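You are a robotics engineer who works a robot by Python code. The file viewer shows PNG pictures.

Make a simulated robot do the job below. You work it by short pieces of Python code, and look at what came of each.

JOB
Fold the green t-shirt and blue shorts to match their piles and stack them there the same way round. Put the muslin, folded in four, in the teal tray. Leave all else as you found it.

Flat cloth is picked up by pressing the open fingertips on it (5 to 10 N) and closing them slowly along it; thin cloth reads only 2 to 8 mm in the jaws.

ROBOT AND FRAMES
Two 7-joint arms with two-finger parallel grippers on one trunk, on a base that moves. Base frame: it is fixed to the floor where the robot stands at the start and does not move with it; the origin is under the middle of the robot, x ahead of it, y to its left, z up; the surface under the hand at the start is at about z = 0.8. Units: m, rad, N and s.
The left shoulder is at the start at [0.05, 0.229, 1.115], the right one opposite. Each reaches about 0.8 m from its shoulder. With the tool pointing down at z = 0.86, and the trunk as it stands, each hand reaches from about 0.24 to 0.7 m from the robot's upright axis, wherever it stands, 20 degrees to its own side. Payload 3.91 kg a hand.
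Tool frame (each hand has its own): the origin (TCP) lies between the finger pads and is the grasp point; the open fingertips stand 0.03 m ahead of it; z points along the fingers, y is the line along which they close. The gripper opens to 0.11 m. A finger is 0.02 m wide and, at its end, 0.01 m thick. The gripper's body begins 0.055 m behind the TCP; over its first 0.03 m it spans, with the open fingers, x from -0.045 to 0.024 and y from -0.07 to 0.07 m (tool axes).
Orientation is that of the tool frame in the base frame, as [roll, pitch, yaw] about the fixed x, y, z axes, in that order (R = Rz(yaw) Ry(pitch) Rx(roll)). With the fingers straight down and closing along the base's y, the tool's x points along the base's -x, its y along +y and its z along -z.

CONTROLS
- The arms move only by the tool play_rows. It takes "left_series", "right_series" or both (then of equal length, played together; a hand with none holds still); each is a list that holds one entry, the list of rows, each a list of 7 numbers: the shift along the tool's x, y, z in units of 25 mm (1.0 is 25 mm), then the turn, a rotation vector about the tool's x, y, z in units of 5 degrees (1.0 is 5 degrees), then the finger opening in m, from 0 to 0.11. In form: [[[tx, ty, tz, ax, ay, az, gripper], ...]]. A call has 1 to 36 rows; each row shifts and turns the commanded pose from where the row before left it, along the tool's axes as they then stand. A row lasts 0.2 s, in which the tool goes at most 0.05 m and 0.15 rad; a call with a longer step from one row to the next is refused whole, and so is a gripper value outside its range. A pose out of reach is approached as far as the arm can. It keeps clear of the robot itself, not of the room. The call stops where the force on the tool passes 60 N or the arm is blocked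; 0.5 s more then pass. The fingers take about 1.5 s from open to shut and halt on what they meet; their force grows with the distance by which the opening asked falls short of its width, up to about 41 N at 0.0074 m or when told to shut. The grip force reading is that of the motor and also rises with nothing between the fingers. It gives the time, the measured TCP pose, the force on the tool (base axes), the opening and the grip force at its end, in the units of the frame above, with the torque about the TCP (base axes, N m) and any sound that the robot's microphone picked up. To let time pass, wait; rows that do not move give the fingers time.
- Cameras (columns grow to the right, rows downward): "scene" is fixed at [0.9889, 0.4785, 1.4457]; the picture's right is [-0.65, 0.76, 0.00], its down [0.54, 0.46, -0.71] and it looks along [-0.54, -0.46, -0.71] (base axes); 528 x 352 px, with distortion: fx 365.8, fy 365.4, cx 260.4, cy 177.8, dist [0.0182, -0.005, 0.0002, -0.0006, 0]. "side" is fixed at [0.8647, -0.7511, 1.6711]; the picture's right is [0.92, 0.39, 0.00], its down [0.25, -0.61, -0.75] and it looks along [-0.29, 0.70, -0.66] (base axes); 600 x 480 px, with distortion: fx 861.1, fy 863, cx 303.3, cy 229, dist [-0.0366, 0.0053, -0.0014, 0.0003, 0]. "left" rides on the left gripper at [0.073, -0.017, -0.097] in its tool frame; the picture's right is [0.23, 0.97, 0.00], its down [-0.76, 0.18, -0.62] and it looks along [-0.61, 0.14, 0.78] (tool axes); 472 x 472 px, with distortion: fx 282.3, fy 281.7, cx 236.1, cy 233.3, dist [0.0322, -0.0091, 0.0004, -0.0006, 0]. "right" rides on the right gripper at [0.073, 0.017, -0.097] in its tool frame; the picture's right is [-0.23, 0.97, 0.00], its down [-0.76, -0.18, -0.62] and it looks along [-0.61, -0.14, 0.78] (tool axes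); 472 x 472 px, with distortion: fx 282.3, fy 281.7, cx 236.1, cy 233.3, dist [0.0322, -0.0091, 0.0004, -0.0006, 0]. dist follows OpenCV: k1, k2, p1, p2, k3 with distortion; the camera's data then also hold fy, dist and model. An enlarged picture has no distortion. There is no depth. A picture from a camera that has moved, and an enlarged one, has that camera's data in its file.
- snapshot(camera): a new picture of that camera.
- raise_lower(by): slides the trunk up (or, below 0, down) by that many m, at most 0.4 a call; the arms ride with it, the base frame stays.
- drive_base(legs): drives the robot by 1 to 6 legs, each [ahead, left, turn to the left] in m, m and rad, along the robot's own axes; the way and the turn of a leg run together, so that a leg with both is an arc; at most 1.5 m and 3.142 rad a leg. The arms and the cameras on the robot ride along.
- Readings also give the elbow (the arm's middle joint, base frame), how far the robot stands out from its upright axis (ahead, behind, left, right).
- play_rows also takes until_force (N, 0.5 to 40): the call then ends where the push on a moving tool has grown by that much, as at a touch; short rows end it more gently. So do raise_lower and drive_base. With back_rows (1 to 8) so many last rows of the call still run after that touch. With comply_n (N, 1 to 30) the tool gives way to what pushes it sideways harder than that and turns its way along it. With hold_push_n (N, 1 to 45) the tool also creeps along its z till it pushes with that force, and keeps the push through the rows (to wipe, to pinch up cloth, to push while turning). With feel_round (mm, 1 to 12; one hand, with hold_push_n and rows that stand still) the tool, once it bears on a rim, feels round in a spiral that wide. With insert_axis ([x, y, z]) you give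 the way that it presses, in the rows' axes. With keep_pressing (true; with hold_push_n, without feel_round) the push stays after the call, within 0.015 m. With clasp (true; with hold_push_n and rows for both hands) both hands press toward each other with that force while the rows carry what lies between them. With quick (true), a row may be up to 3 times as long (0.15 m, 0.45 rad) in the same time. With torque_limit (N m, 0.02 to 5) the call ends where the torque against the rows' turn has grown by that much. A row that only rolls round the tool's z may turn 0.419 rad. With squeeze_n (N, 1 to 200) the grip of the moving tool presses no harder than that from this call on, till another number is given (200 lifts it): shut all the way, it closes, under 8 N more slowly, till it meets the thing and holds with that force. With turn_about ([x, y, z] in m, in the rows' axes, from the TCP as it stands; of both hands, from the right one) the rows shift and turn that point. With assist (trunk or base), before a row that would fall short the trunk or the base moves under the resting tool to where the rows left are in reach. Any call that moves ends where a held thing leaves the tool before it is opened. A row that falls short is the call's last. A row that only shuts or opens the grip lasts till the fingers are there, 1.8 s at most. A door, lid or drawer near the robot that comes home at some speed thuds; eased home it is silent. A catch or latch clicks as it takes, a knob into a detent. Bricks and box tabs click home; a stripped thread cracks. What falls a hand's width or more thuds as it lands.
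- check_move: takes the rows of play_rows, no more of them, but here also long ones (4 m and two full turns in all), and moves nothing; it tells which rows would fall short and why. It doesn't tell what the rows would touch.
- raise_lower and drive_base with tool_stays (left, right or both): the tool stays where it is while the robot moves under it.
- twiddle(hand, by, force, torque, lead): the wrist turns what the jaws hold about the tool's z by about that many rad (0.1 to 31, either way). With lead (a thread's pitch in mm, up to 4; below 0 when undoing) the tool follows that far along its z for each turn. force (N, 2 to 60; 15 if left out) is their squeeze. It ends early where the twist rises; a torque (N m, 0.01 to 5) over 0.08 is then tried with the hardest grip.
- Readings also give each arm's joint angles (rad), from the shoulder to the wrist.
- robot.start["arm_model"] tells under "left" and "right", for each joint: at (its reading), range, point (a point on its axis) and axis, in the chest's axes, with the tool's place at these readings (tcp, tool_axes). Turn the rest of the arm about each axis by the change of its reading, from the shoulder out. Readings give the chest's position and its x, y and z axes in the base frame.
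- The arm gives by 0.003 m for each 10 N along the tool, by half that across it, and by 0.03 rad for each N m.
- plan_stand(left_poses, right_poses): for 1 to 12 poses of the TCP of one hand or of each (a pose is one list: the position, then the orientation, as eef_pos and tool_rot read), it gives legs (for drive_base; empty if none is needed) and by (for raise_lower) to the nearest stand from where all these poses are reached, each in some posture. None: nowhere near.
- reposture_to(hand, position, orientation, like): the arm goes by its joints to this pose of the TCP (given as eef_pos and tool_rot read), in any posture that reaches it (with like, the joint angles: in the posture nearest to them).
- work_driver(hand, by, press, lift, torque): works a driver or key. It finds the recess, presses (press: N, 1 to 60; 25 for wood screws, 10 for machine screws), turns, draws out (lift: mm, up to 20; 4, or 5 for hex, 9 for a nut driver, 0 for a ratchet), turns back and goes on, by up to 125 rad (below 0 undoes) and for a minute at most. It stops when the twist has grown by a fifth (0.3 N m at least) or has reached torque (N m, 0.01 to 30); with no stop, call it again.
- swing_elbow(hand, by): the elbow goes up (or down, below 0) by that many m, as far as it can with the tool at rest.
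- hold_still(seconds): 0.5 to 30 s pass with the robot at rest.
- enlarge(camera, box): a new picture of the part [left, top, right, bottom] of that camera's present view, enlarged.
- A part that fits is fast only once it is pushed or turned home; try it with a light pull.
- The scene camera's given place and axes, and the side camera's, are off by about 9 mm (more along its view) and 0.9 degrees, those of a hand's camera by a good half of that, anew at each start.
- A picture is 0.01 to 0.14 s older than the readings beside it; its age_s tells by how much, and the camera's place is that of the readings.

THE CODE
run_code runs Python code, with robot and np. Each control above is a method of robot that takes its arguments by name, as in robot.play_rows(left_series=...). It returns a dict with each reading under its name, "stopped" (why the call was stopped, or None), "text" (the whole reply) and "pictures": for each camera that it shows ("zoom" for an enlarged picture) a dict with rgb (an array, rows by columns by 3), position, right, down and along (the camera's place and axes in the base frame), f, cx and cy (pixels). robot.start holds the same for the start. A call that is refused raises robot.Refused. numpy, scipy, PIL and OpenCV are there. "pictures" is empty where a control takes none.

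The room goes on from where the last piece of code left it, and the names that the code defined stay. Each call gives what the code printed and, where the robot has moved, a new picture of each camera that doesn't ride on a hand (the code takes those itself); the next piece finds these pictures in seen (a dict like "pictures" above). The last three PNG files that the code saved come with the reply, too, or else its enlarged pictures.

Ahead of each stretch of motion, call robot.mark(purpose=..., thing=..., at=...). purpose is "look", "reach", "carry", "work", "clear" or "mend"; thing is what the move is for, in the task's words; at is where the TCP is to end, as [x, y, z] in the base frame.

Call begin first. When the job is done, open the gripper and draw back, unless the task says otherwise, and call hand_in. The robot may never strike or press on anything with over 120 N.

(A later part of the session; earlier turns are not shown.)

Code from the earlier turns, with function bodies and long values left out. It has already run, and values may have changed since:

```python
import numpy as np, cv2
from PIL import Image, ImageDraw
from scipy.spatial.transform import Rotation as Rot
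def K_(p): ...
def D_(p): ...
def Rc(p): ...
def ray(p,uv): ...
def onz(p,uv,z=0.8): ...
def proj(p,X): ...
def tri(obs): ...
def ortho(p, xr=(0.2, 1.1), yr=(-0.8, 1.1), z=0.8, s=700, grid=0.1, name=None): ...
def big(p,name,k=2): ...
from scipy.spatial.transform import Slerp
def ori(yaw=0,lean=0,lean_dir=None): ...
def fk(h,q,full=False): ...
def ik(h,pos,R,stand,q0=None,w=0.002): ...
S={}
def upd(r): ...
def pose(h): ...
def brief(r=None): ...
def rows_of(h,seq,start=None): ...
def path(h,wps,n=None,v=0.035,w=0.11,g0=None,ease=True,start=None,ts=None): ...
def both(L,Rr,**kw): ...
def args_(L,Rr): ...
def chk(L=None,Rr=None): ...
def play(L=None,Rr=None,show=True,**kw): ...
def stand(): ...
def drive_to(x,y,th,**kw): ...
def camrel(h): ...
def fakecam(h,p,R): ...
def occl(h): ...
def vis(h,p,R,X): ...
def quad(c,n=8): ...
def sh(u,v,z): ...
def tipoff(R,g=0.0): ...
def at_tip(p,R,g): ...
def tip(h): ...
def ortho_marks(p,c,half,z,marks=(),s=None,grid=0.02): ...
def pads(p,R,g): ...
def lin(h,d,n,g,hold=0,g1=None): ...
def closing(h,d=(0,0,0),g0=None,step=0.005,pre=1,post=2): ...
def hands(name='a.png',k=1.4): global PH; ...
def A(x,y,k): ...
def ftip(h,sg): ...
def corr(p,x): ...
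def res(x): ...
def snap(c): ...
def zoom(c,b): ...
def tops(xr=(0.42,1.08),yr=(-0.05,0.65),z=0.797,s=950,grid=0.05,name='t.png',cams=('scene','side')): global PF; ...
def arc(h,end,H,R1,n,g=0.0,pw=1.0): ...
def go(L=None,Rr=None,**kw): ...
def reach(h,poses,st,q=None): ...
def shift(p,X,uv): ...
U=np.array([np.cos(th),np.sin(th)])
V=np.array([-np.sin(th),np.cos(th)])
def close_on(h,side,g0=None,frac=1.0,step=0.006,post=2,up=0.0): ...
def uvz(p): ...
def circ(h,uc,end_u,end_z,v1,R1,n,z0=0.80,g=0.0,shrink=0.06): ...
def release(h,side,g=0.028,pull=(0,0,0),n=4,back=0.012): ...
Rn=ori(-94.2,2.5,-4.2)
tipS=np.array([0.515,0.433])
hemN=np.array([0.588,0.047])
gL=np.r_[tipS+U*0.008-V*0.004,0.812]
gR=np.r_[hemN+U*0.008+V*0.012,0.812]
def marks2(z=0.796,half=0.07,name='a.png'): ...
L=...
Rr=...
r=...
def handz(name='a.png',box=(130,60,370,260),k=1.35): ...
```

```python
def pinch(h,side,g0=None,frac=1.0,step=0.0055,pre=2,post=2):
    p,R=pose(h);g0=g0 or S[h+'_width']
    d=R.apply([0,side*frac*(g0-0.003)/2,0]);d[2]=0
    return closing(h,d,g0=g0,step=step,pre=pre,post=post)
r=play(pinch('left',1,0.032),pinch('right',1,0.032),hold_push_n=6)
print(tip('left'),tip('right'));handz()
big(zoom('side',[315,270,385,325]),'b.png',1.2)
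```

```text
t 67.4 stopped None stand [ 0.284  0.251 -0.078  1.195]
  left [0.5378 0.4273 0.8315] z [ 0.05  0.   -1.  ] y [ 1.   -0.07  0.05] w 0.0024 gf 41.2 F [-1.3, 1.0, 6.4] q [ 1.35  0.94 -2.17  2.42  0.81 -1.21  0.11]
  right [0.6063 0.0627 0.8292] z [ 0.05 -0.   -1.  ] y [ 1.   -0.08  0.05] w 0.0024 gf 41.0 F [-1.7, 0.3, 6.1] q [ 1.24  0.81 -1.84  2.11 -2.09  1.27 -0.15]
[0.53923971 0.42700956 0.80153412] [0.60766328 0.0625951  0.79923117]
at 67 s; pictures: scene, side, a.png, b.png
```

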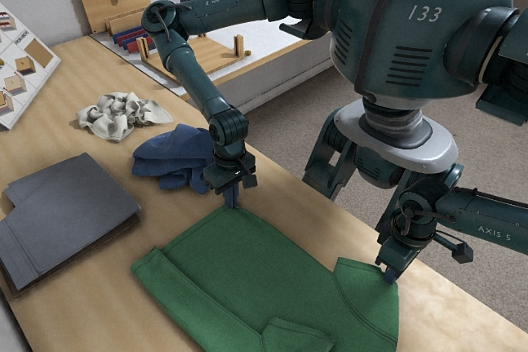

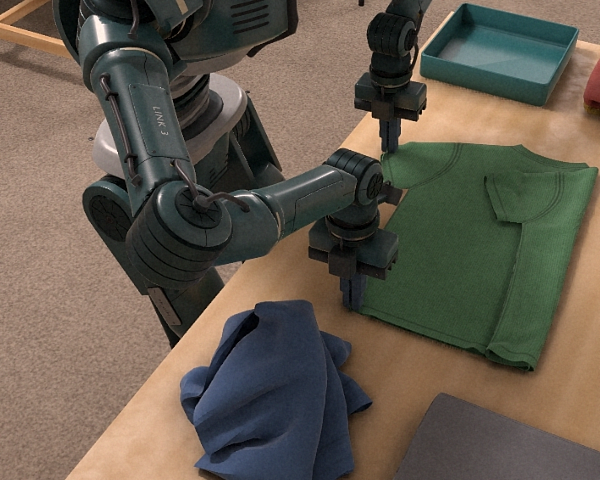

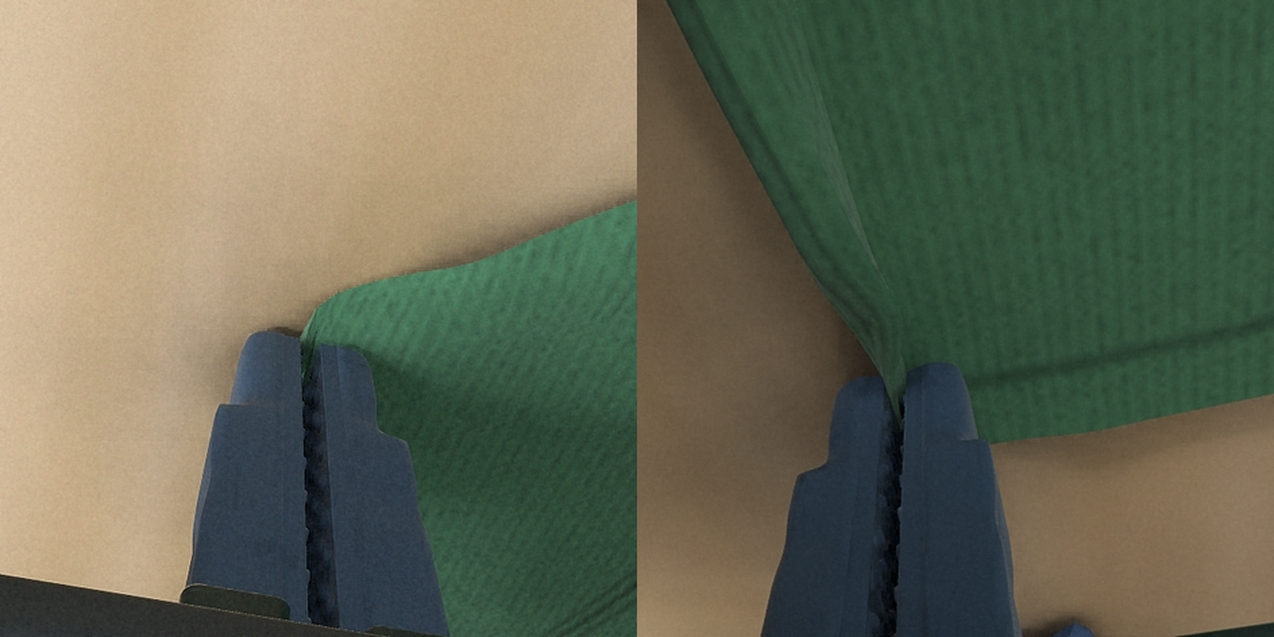

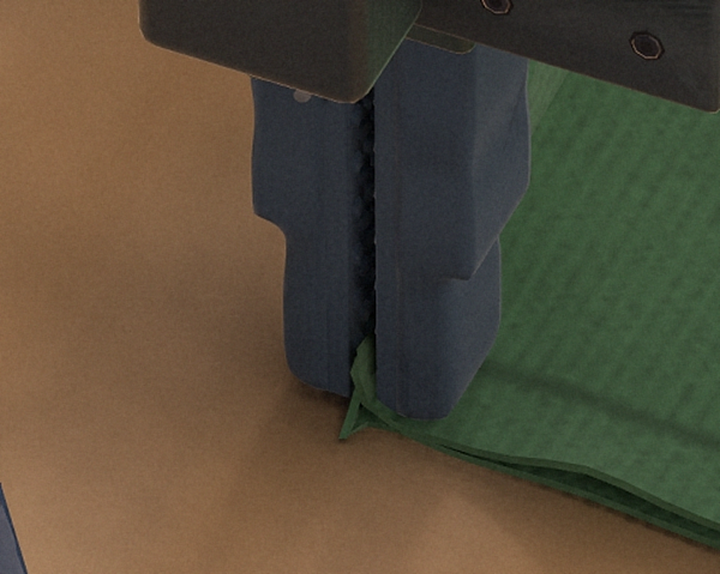

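```python
print(uvz(tip('left')),uvz(tip('right')))
L=circ('left',-0.098,0.040,0.830,0.374,ori(-94.2,22,175.8),20,shrink=0.12);Rr=circ('right',-0.093,-0.040,0.819,0.014,ori(-94.2,28,175.8),20,shrink=0.12)
robot.mark(purpose='work',thing='green t-shirt',at=list(L[-1][0]))
r=go(L,Rr)
if r: handz(box=(60,0,420,280));big(zoom('scene',[110,200,360,352]),'b.png',1.8);tops()
```

```text
[-0.25785334  0.37412958  0.80153412] [-0.16292447  0.01570498  0.79923117]
t 68.6 stopped stopped in row 4 (right hand): the force on the tool passed its limit at 80 N (the readings are from after the stop); the commanded pose is now the measured one stand [ 0.285  0.251 -0.078  1.194]
  left [0.5482 0.4274 0.8711] z [ 0.01 -0.   -1.  ] y [ 1.   -0.07  0.01] w 0.0022 gf 41.1 F [-0.2, -0.1, 0.0] q [ 1.46  0.99 -2.09  2.47  1.02 -1.25  0.02]
  right [0.6163 0.0641 0.8292] z [ 0. -0. -1.] y [ 1.   -0.07  0.  ] w 0.0024 gf 40.7 F [1.0, 0.0, 6.5] q [ 1.24  0.79 -1.81  2.06 -2.01  1.28 -0.21]
at 69 s; hardest force stop 80 N; pictures: scene, side, a.png, b.png, t.png
```

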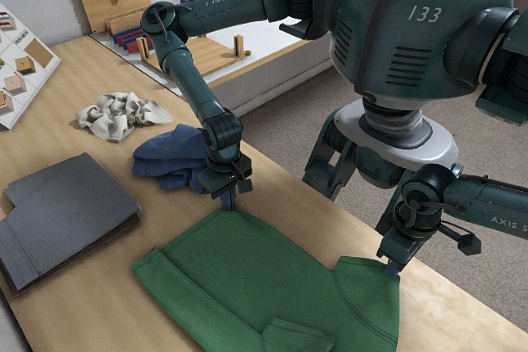

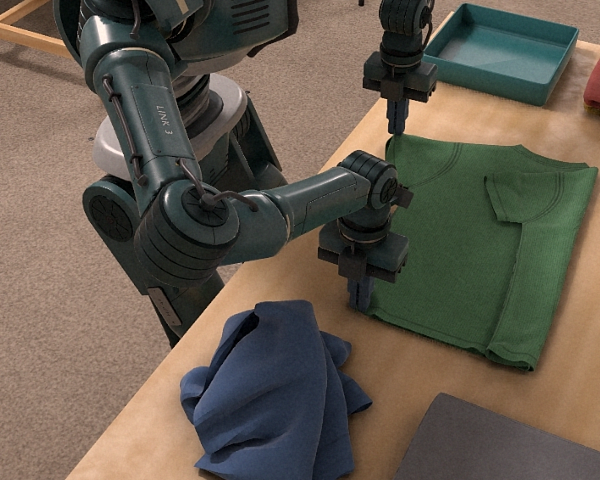

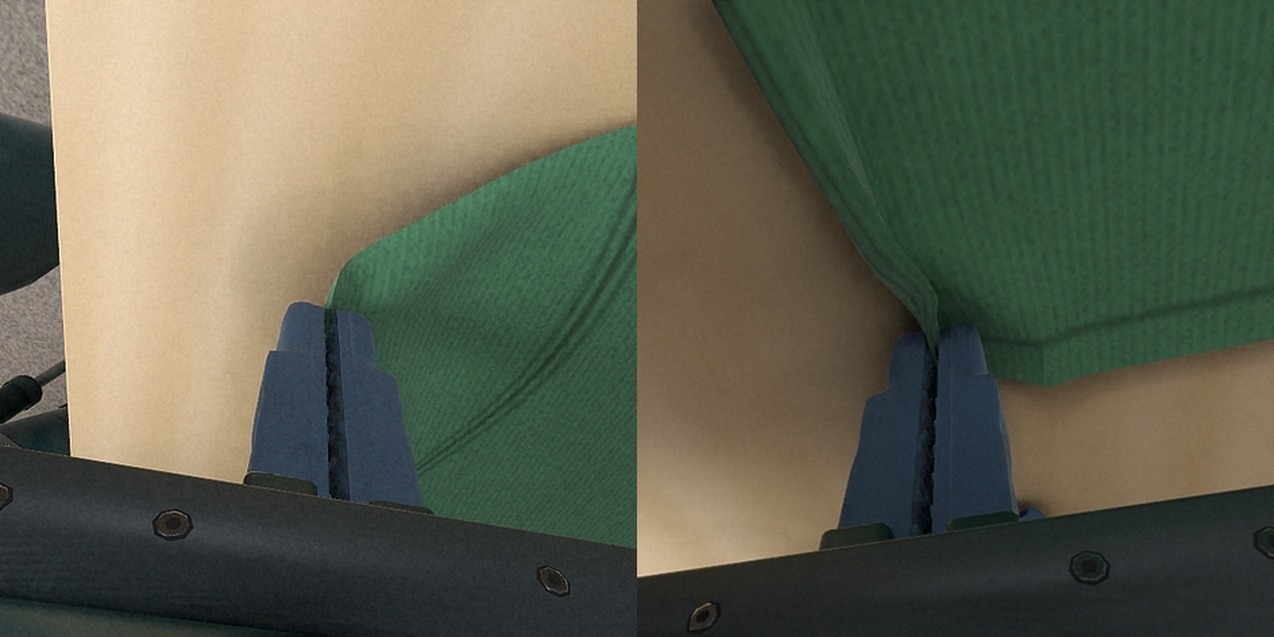

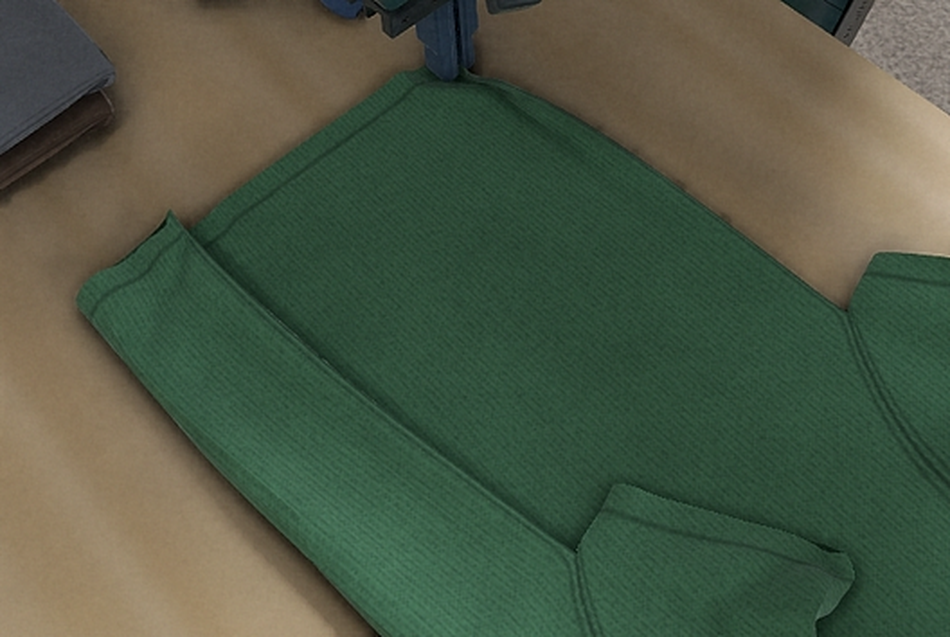

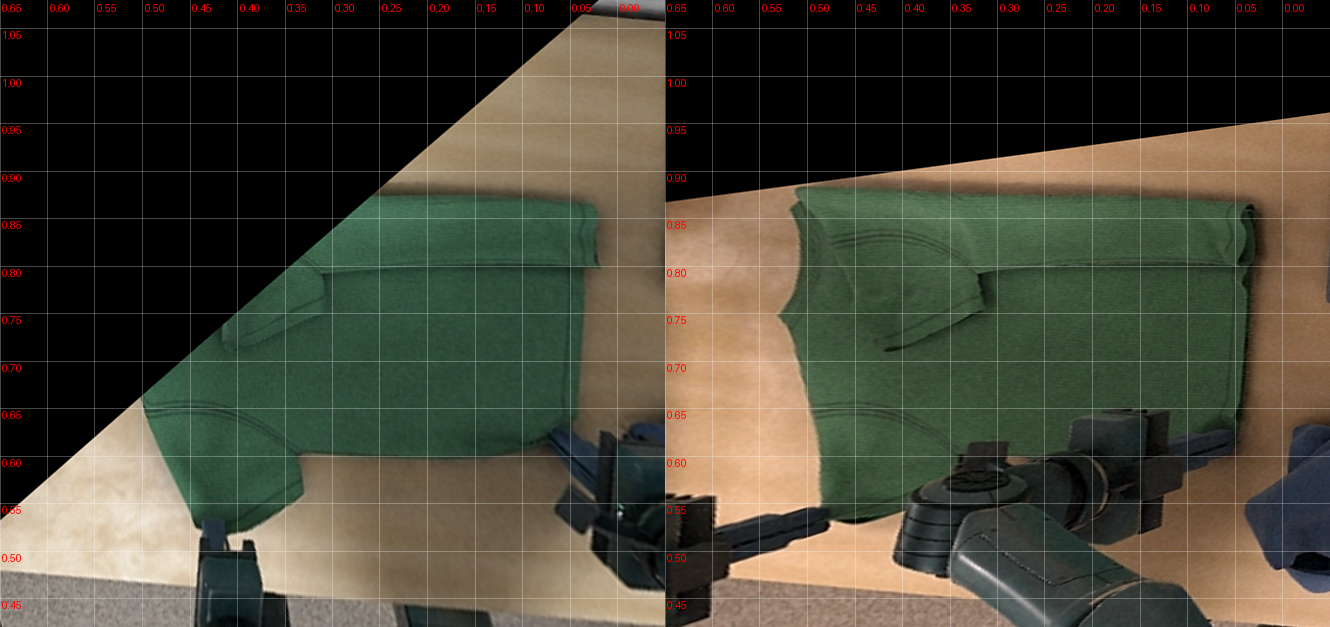

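```python
def lowest(p,R,g):
    pts=[[x,s*(g/2+y),0.03] for x in(-.01,.01) for y in(0,.007) for s in(1,-1)]
    body=[[x,y,z] for x in(-.045,.024) for y in(-.07,.07) for z in(-.055,-.085)]+[[0.073+a,b,-0.097+c] for a in(-.02,.025) for b in(-.04,.04) for c in(-.035,.015)]
    return (p+R.apply(pts))[:,2].min(),(p+R.apply(body))[:,2].min()
def go(L=None,Rr=None,zmin=0.7975,**kw):
    for h,X in(('left',L),('right',Rr)):
        if X is None: continue
        lo=np.array([lowest(*x) for x in X]);now=lowest(*pose(h),S[h+'_width'])[0]
        if lo[:,0].min()<min(zmin,now-0.001) or lo[:,1].min()<0.803:
            print('NOT RUN: too low',h,lo.min(0));return None
        tp=np.array([x[0]+x[1].apply([0,0,0.03]) for x in X])
        if (tp[:,0]-(1.06+0.078*tp[:,1])).max()>-0.015:
            print('NOT RUN: near wall',h);return None
    c=robot.check_move(**args_(L,Rr))
    if 'every row is in reach' not in c['text']:
        print('NOT RUN:',c['text']);return None
    return play(L,Rr,**kw)
def circ(h,uc,end_u,end_z,v1,R1,n,z0=0.80,g=0.0,shrink=0.06,r0=None):
    a=uvz(tip(h));z0=min(z0,a[2]-1e-4);ra=np.hypot(a[0]-uc,a[2]-z0);f0=np.arctan2(a[2]-z0,a[0]-uc)
    r1=np.hypot(end_u-uc,end_z-z0);f1=np.arctan2(end_z-z0,end_u-uc)
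    assert 0<=f0<=np.pi and 0<=f1<=np.pi
    sl=Slerp([0,1],Rot.concatenate([pose(h)[1],R1]));out=[]
    for i in range(1,n+1):
        u=i/n;u=0.6*u+0.4*(3*u*u-2*u**3);f=f0+(f1-f0)*u;r=ra+(r1-ra)*u
        out.append(at_tip(sh(uc+r*np.cos(f),a[1]+(v1-a[1])*u,z0+r*np.sin(f)*(1-shrink*np.sin(np.pi*u))),sl(u),g))
    return out
O=np.array([0.766,0.035])
L=circ('left',-0.098,0.040,0.830,0.374,ori(-94.2,22,175.8),19,shrink=0.12);Rr=circ('right',-0.093,-0.040,0.819,0.014,ori(-94.2,28,175.8),19,shrink=0.05)
print([round(x[0][2]-0.03,3) for x in Rr])
robot.mark(purpose='work',thing='green t-shirt',at=list(L[-1][0]))
r=go(L,Rr)
if r: handz(box=(60,0,420,280));big(zoom('scene',[110,200,360,352]),'b.png',1.8);tops()
```

```text
[np.float64(0.805), np.float64(0.811), np.float64(0.818), np.float64(0.825), np.float64(0.832), np.float64(0.838), np.float64(0.844), np.float64(0.848), np.float64(0.851), np.float64(0.852), np.float64(0.852), np.float64(0.851), np.float64(0.847), np.float64(0.843), np.float64(0.838), np.float64(0.832), np.float64(0.826), np.float64(0.821), np.float64(0.815)]
t 73.3 stopped None stand [ 0.286  0.251 -0.078  1.195]
  left [0.8436 0.4031 0.8571] z [-0.37  0.03 -0.93] y [ 0.92 -0.07 -0.37] w 0.0022 gf 41.0 F [-0.1, 0.1, -0.3] q [ 1.37  0.26 -1.82  0.66  1.84 -1.59 -1.18]
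  right [0.74   0.0504 0.8417] z [-0.48  0.04 -0.88] y [ 0.88 -0.06 -0.48] w 0.0024 gf 41.0 F [0.2, 0.3, 0.4] q [ 1.27  0.4  -1.68  1.06 -1.4   1.64 -0.92]
at 74 s; pictures: scene, side, a.png, b.png, t.png
```

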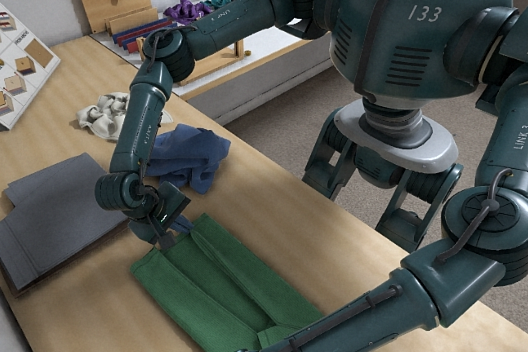

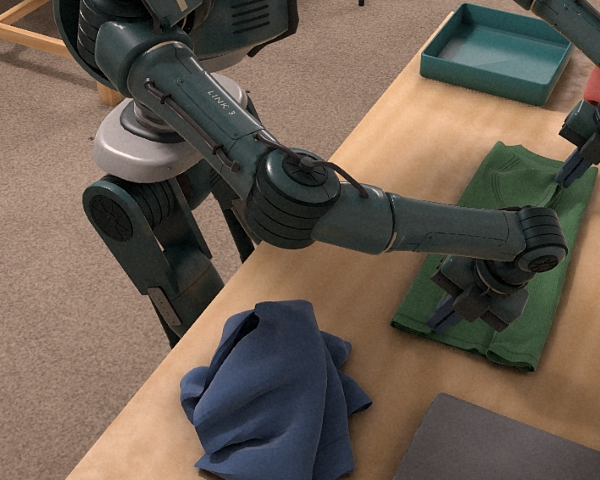

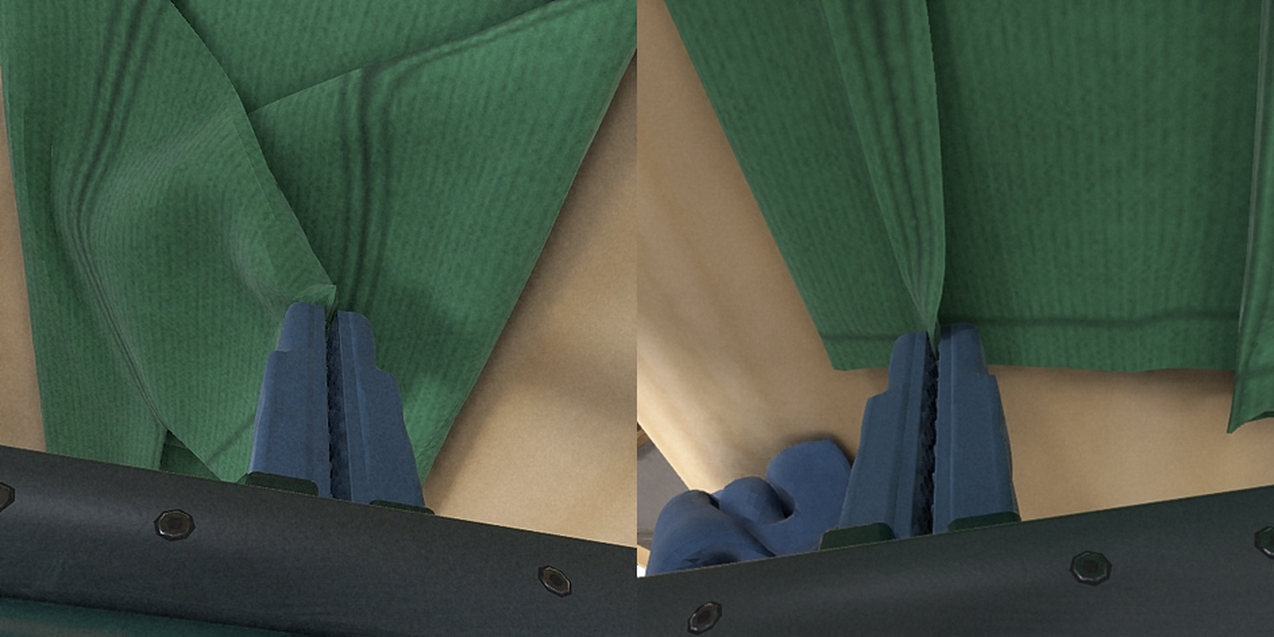

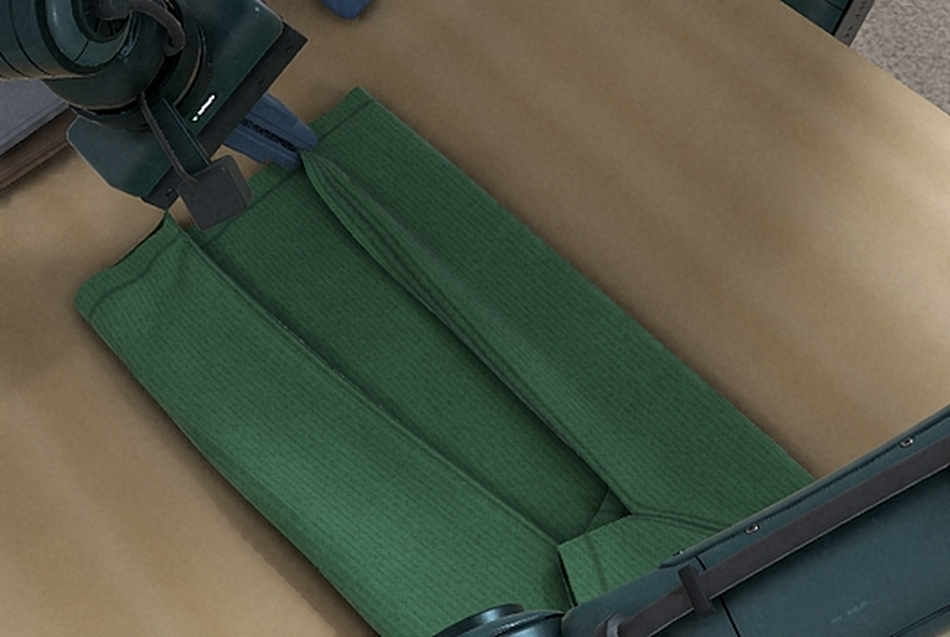

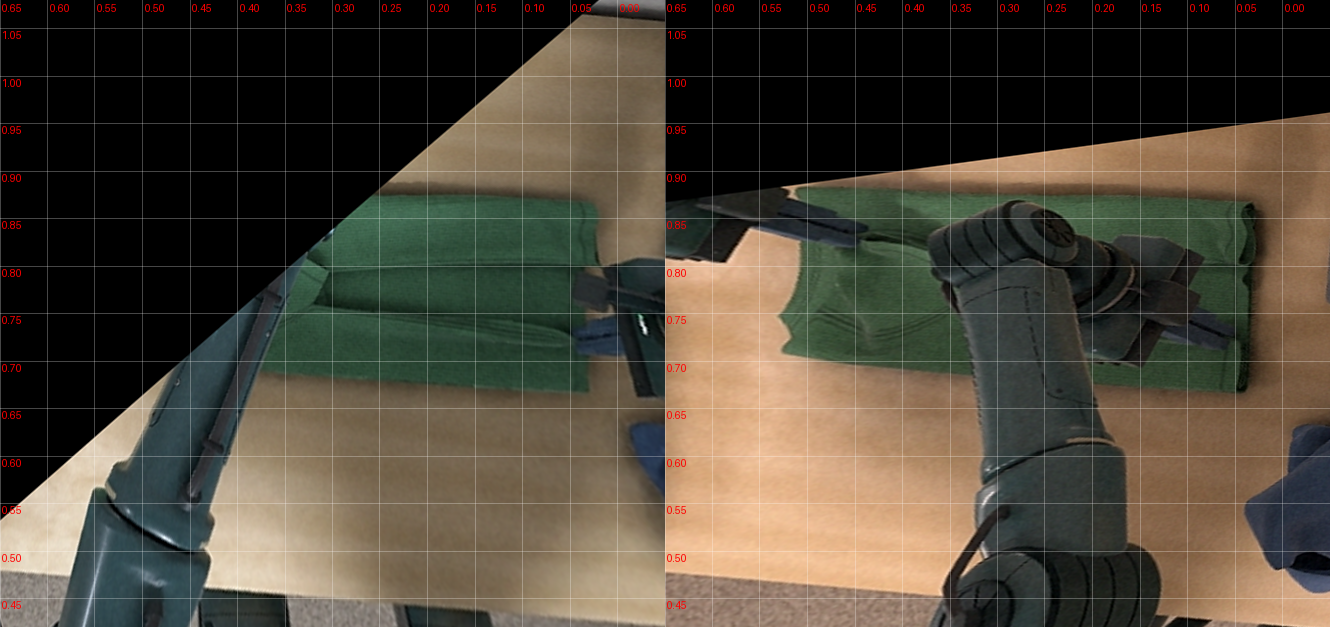

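```python
def ori2(yaw,lean,roll,T=-4.2):
    """closing along the table's length; lean: fingers point away from the robot; roll: fingers point to the left"""
    a=np.radians(T);Uv=np.array([np.cos(a),np.sin(a),0]);Vv=np.array([-np.sin(a),np.cos(a),0])
    return Rot.from_rotvec(Uv*np.radians(roll))*Rot.from_rotvec(-Vv*np.radians(lean))*ori(T+yaw)
print(ori2(0,25,7.5).as_matrix().round(2))
L=release('left',1,0.03,np.r_[U*0.008,-0.002]);Rr=release('right',1,0.03,np.r_[U*0.013,0.0])
RLh=ori2(0,25,7.5);RRh=ori2(-180,6,7.5)
gL=sh(-0.062,0.010,0.825);gR=sh(0.068,0.004,0.825)
L+=path('left',[at_tip([0.80,0.36,0.885],ori(-75,0),0.036),at_tip([0.70,0.2,0.89],ori(-35,15,-4),0.036),at_tip(gL+[-0.004,0.01,0.035],RLh,0.036),at_tip(gL,RLh,0.036)],n=24,start=L[-1][:2],g0=0.03)
Rr+=path('right',[at_tip([0.78,0.035,0.875],ori(-120,8,176),0.036),at_tip(gR+[0,0,0.035],ori2(-170,6,7),0.036),at_tip(gR,RRh,0.036)],n=24,start=Rr[-1][:2],g0=0.03)
print(len(L),np.abs(np.array(rows_of('right',Rr))).max(0),np.abs(np.array(rows_of('left',L))).max(0))
def armpts(h,X,st=None):
    st=st or stand();q=S[h+'_joint angles'];out=[]
    for p,R,g in X:
        q,e1,e2=ik(h,p,R,st,q);pts=fk(h,q,True)[2]
        W=Rot.from_euler('z',st[2]).apply(pts)+[st[0],st[1],st[3]]
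        out.append((q,e1,np.array([W[1],W[3],W[5],p])))
    return out
def segd(A_,B_):
    t=np.linspace(0,1,8)[:,None]
    a=np.vstack([A_[i]*(1-t)+A_[i+1]*t for i in range(3)]);b=np.vstack([B_[i]*(1-t)+B_[i+1]*t for i in range(3)])
    return np.linalg.norm(a[:20,None]-b[None,:20],axis=2).min()
a=armpts('left',L[::3]+L[-1:]);b=armpts('right',Rr[::3]+Rr[-1:])
print([round(segd(x[2],y[2]),3) for x,y in zip(a,b)],a[-1][0].round(2),b[-1][0].round(2))
print(robot.check_move(**args_(L,Rr))['text'])
```

```text
[[-0.9   0.07  0.43]
 [ 0.12  0.99  0.09]
 [-0.42  0.13 -0.9 ]]
30 [0.20123687 0.22847066 0.51284191 0.56533846 0.28193253 0.9476596
 0.036     ] [0.51247287 1.04822874 0.70340367 0.72625234 0.26036673 1.01718692
 0.036     ]
[np.float64(0.362), np.float64(0.361), np.float64(0.362), np.float64(0.356), np.float64(0.334), np.float64(0.296), np.float64(0.258), np.float64(0.223), np.float64(0.177), np.float64(0.142), np.float64(0.137)] [ 1.09 -0.36 -1.61  1.07  0.67 -1.56  1.47] [ 1.3   0.55 -1.62  1.23 -1.69  1.15  0.69]
every row is in reach
at 74 s; pictures: scene, side
```

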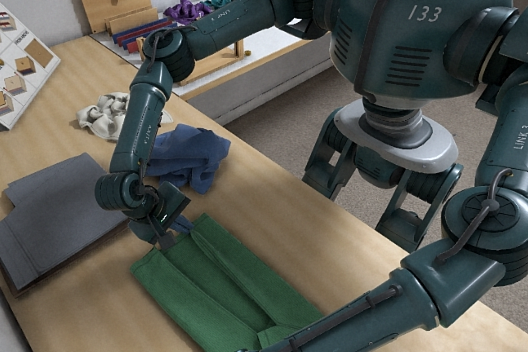

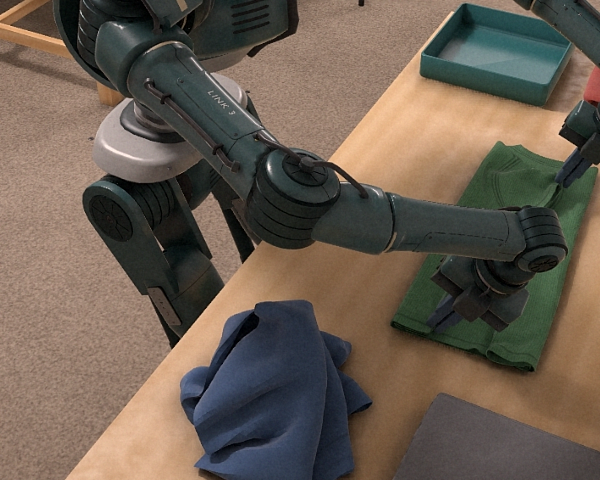

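```python
robot.mark(purpose='reach',thing='green t-shirt',at=list(L[-1][0]))
r=go(L,Rr)
if r: marks2(z=0.80);tops()
```

```text
t 80.0 stopped None stand [ 0.285  0.251 -0.078  1.196]
  left [0.7028 0.0457 0.8566] z [ 0.42  0.09 -0.9 ] y [0.07 0.99 0.13] w 0.0362 gf 0.0 F [-0.3, -0.8, 1.1] q [ 1.33 -0.41 -1.92  1.05  1.05 -1.38  1.61]
  right [0.8377 0.0303 0.8558] z [ 0.11  0.12 -0.99] y [-0.07 -0.99 -0.13] w 0.0365 gf 0.1 F [0.0, 0.3, 0.2] q [ 1.32  0.54 -1.66  1.22 -1.66  1.14  0.69]
at 80 s; pictures: scene, side, a.png, t.png
```

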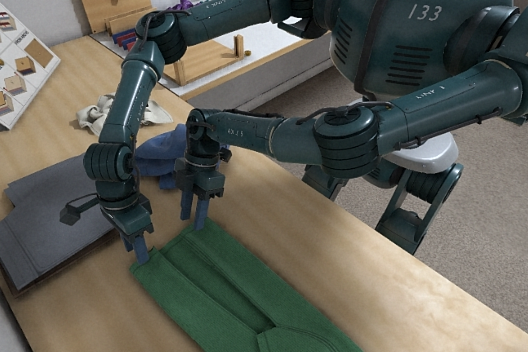

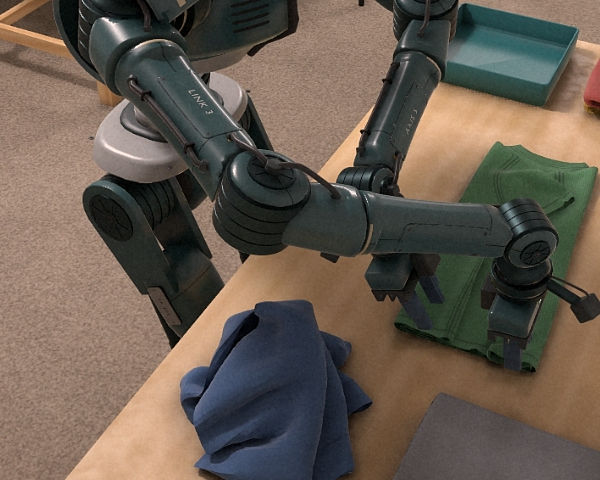

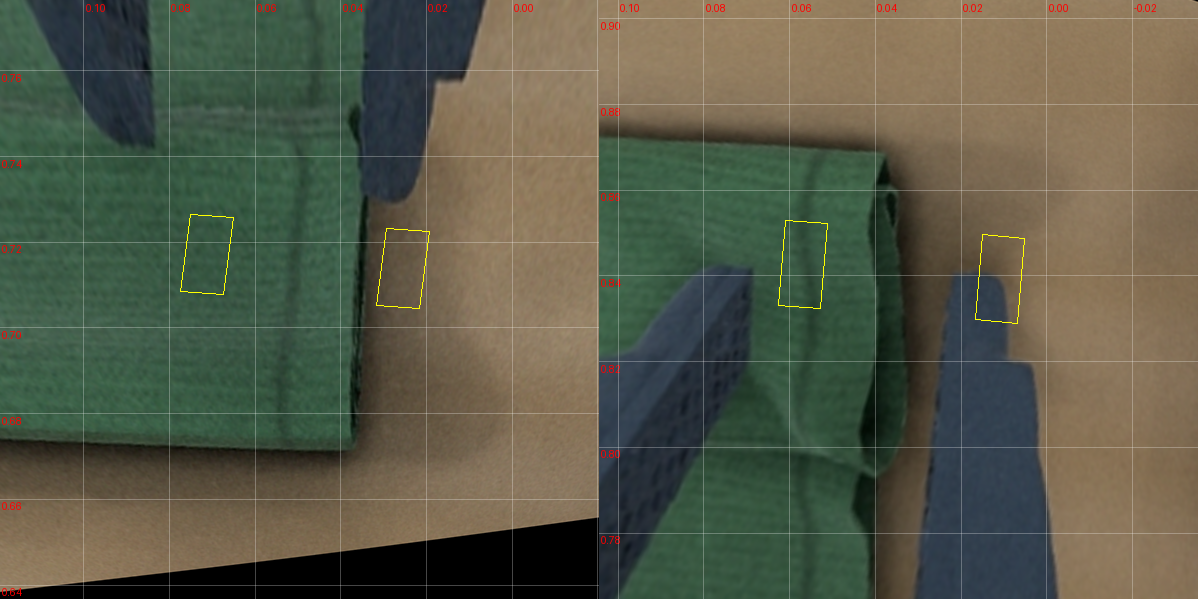

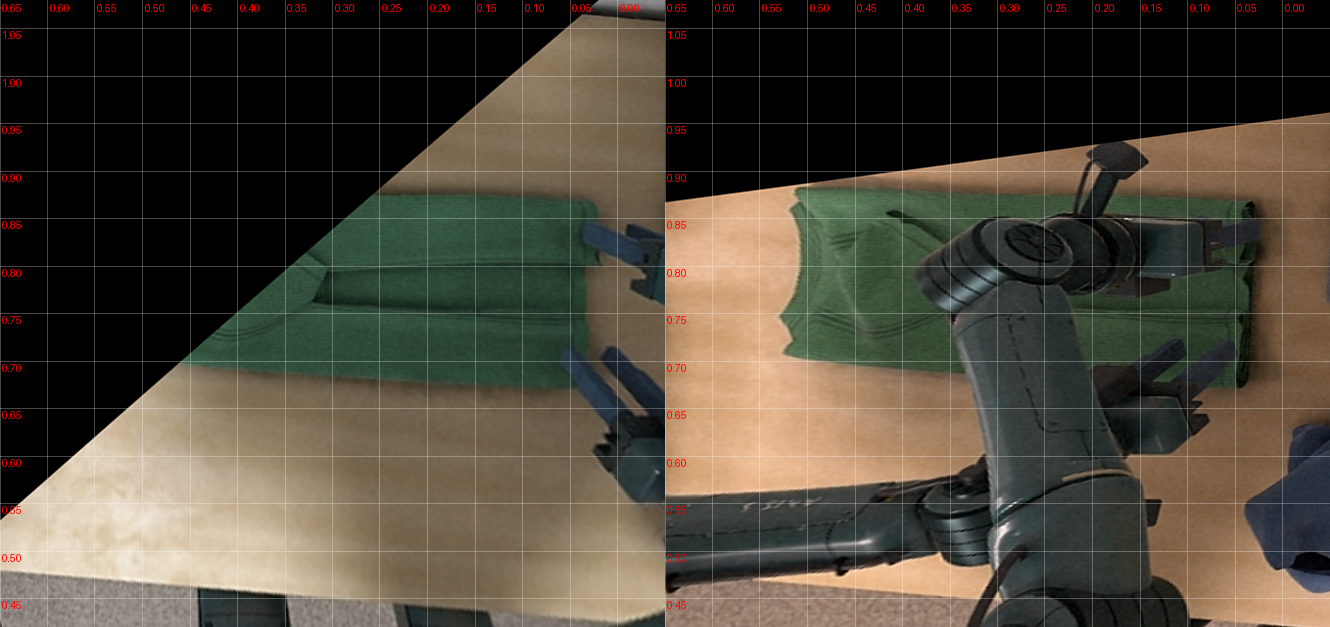

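```python
print(tip('left'),tip('right'))
robot.mark(purpose='work',thing='green t-shirt',at=list(pose('left')[0]+[0,0,-0.025]))
r=go(lin('left',[0.0,0.0,-0.021],3,0.036,4),lin('right',[-0.001,0.013,-0.022],3,0.036,4),hold_push_n=6,zmin=0.796)
print(tip('left'),tip('right'))
handz('b.png')
if r and S['left_force'][2]>3 and S['right_force'][2]>3:
    r=play(pinch('left',1,0.036,step=0.006),pinch('right',-1,0.036,step=0.006),hold_push_n=6)
    print(tip('left'),tip('right'));handz();big(zoom('side',[380,290,550,385]),'c.png',2)
```

```text
[0.70652019 0.04951452 0.82542935] [0.83439826 0.0344796  0.82553573]
t 81.7 stopped None stand [ 0.285  0.251 -0.078  1.196]
  left [0.7024 0.0462 0.8349] z [ 0.43  0.09 -0.9 ] y [0.07 0.99 0.13] w 0.0362 gf 0.0 F [-0.1, -0.8, 1.0] q [ 1.28 -0.42 -1.95  1.    1.02 -1.34  1.61]
  right [0.838  0.0429 0.8287] z [ 0.12  0.11 -0.99] y [-0.07 -0.99 -0.12] w 0.0365 gf 0.2 F [-0.1, -1.2, 4.2] q [ 1.28  0.49 -1.67  1.17 -1.7   1.09  0.71]
[0.70617992 0.04997679 0.80373194] [0.83440919 0.04693347 0.79832771]
at 82 s; pictures: scene, side, b.png
```

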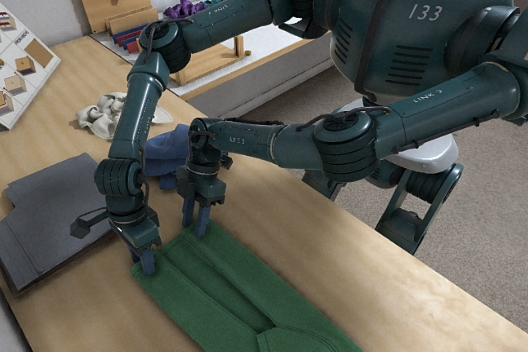

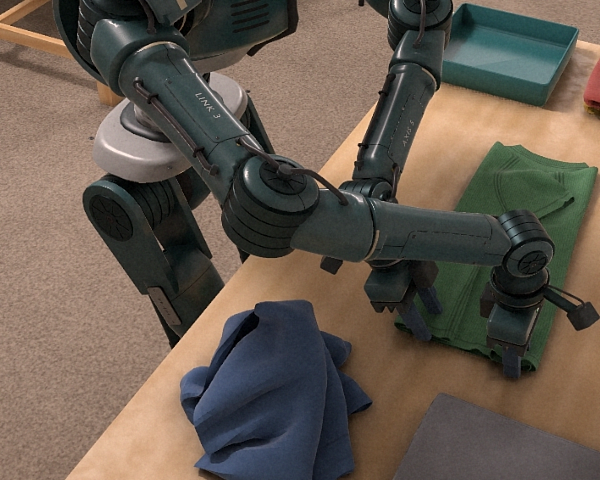

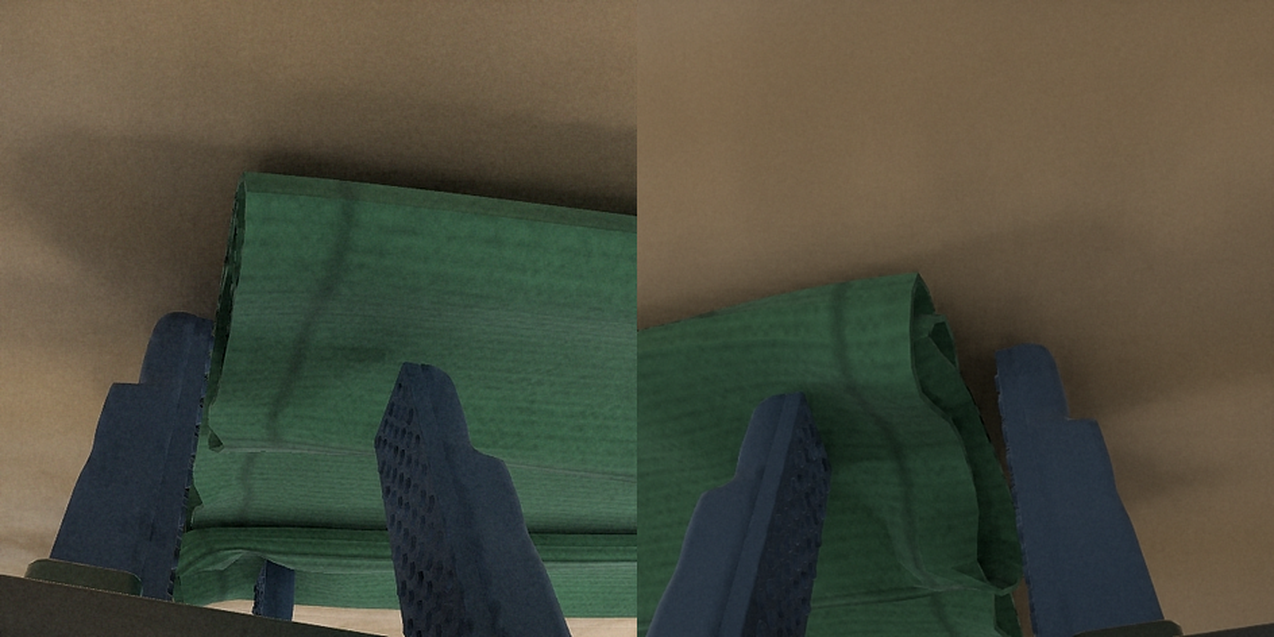

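```python
print(r['text'])
r=go(lin('left',[0.0,-0.003,-0.005],2,0.036,4),None,hold_push_n=6,zmin=0.794)
print(tip('left'),tip('right'))
handz('b.png')
```

```text
time: 81.7
left_eef_pos: [0.7024, 0.0462, 0.8349]
left_tool_rot: [3.0, 0.429, 3.012]
left_force: [-0.1, -0.8, 1.0]
left_mean force: [-0.09, -0.72, 0.86]
left_ft_torque: [0.08, 0.04, 0.04]
left_width: 0.0362
left_grip_force: 0.0
left_joint angles: [1.281, -0.424, -1.946, 1.005, 1.023, -1.342, 1.606]
left_elbow: [0.6029, 0.3108, 1.1109]
right_eef_pos: [0.838, 0.0429, 0.8287]
right_tool_rot: [-3.018, -0.108, -0.089]
right_force: [-0.1, -1.2, 4.2]
right_mean force: [-1.52, -1.56, 6.79]
right_ft_torque: [-0.13, 0.03, -0.02]
right_width: 0.0365
right_grip_force: 0.2
right_joint angles: [1.276, 0.494, -1.669, 1.171, -1.7, 1.091, 0.709]
right_elbow: [0.5761, -0.1321, 1.1131]
left joints allow a turn about the tool's z of: [4.538, -1.571]
right joints allow a turn about the tool's z of: [2.269, -3.665]
trunk travel left (down, up): [-0.416, 0.087]
robot x, y, heading: [0.2838, 0.2508, -0.077]
stands out: [0.66, 0.3, 0.3, 0.43]
chest position: [0.2848, 0.2507, 1.1964]
chest axes: [[0.9969, -0.0784, 0.0005], [0.0784, 0.9969, -0.0001], [-0.0005, 0.0001, 1.0]]
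stops so far: 1, the hardest at 80 N
t 83.1 stopped None stand [ 0.285  0.251 -0.078  1.196]
  left [0.7026 0.0431 0.8316] z [ 0.43  0.09 -0.9 ] y [0.07 0.99 0.13] w 0.036 gf 0.1 F [0.3, 0.1, 6.5] q [ 1.25 -0.43 -1.92  0.98  0.98 -1.35  1.59]
  right [0.8379 0.0428 0.8288] z [ 0.12  0.12 -0.99] y [-0.07 -0.99 -0.12] w 0.0365 gf 0.1 F [0.2, -1.3, 3.8] q [ 1.28  0.5  -1.67  1.17 -1.7   1.09  0.71]
[0.70649193 0.04680911 0.8004376 ] [0.83423477 0.04689183 0.79841276]
at 83 s; pictures: scene, side, b.png
```

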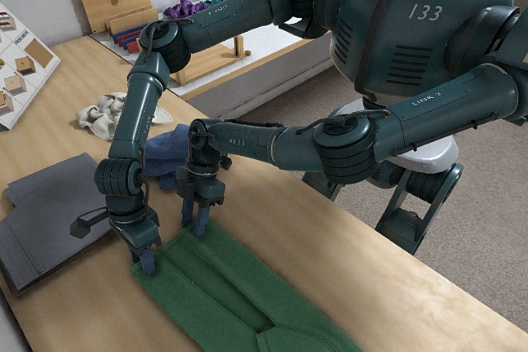

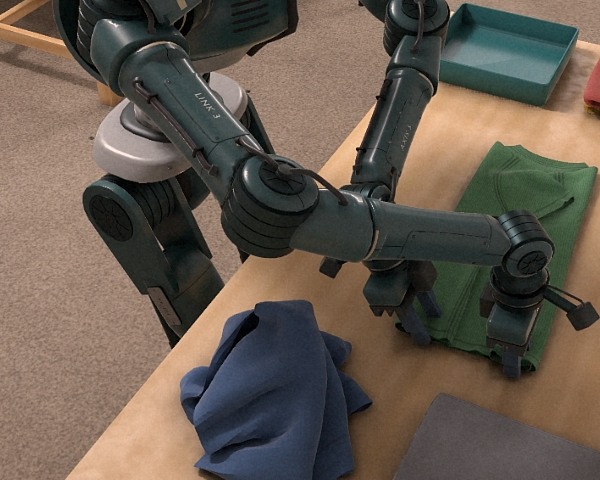

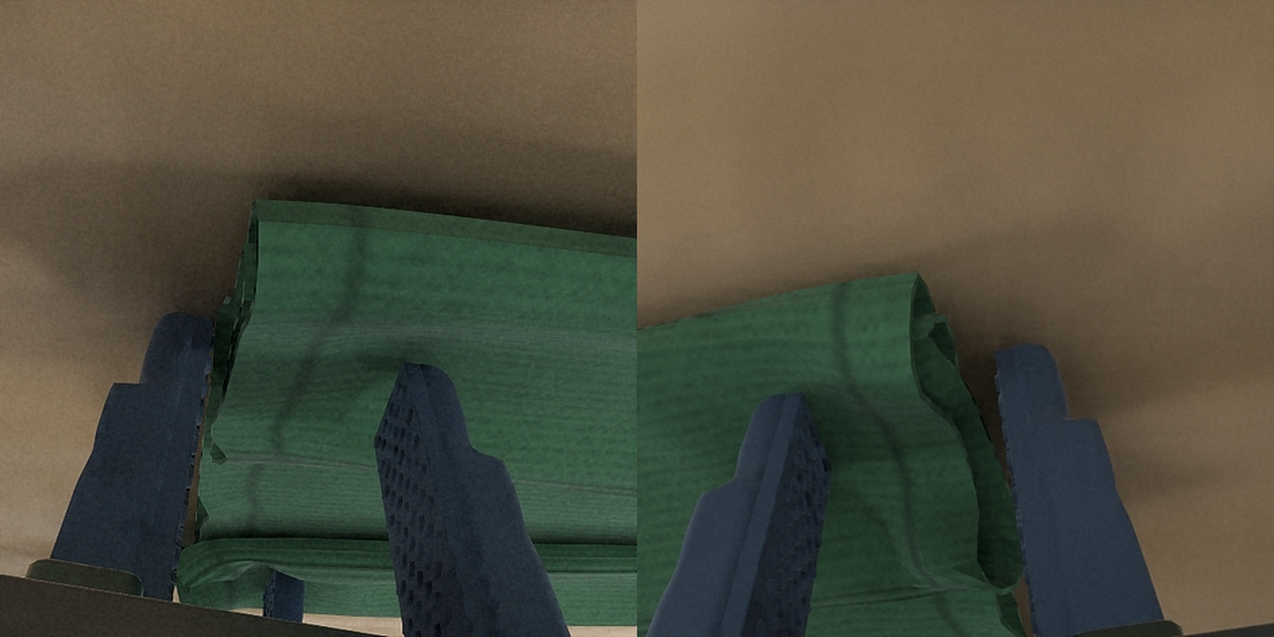

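```python
r=play(pinch('left',1,0.036,step=0.006),pinch('right',-1,0.036,step=0.006),hold_push_n=6)
print(tip('left'),tip('right'));handz();big(zoom('side',[380,290,550,385]),'c.png',2)
```

```text
t 85.4 stopped None stand [ 0.285  0.251 -0.078  1.196]
  left [0.7047 0.0585 0.8305] z [ 0.43  0.08 -0.9 ] y [0.07 0.99 0.13] w 0.0074 gf 8.4 F [-0.3, -2.0, 4.8] q [ 1.25 -0.37 -1.91  1.06  0.96 -1.36  1.61]
  right [0.8393 0.0603 0.8287] z [ 0.12  0.12 -0.99] y [-0.07 -0.99 -0.13] w 0.0062 gf 6.2 F [-1.6, -0.7, 5.9] q [ 1.27  0.46 -1.67  1.16 -1.71  1.09  0.74]
[0.70866482 0.0621893  0.79934444] [0.83571816 0.0644522  0.79834265]
at 85 s; pictures: scene, side, a.png, c.png
```

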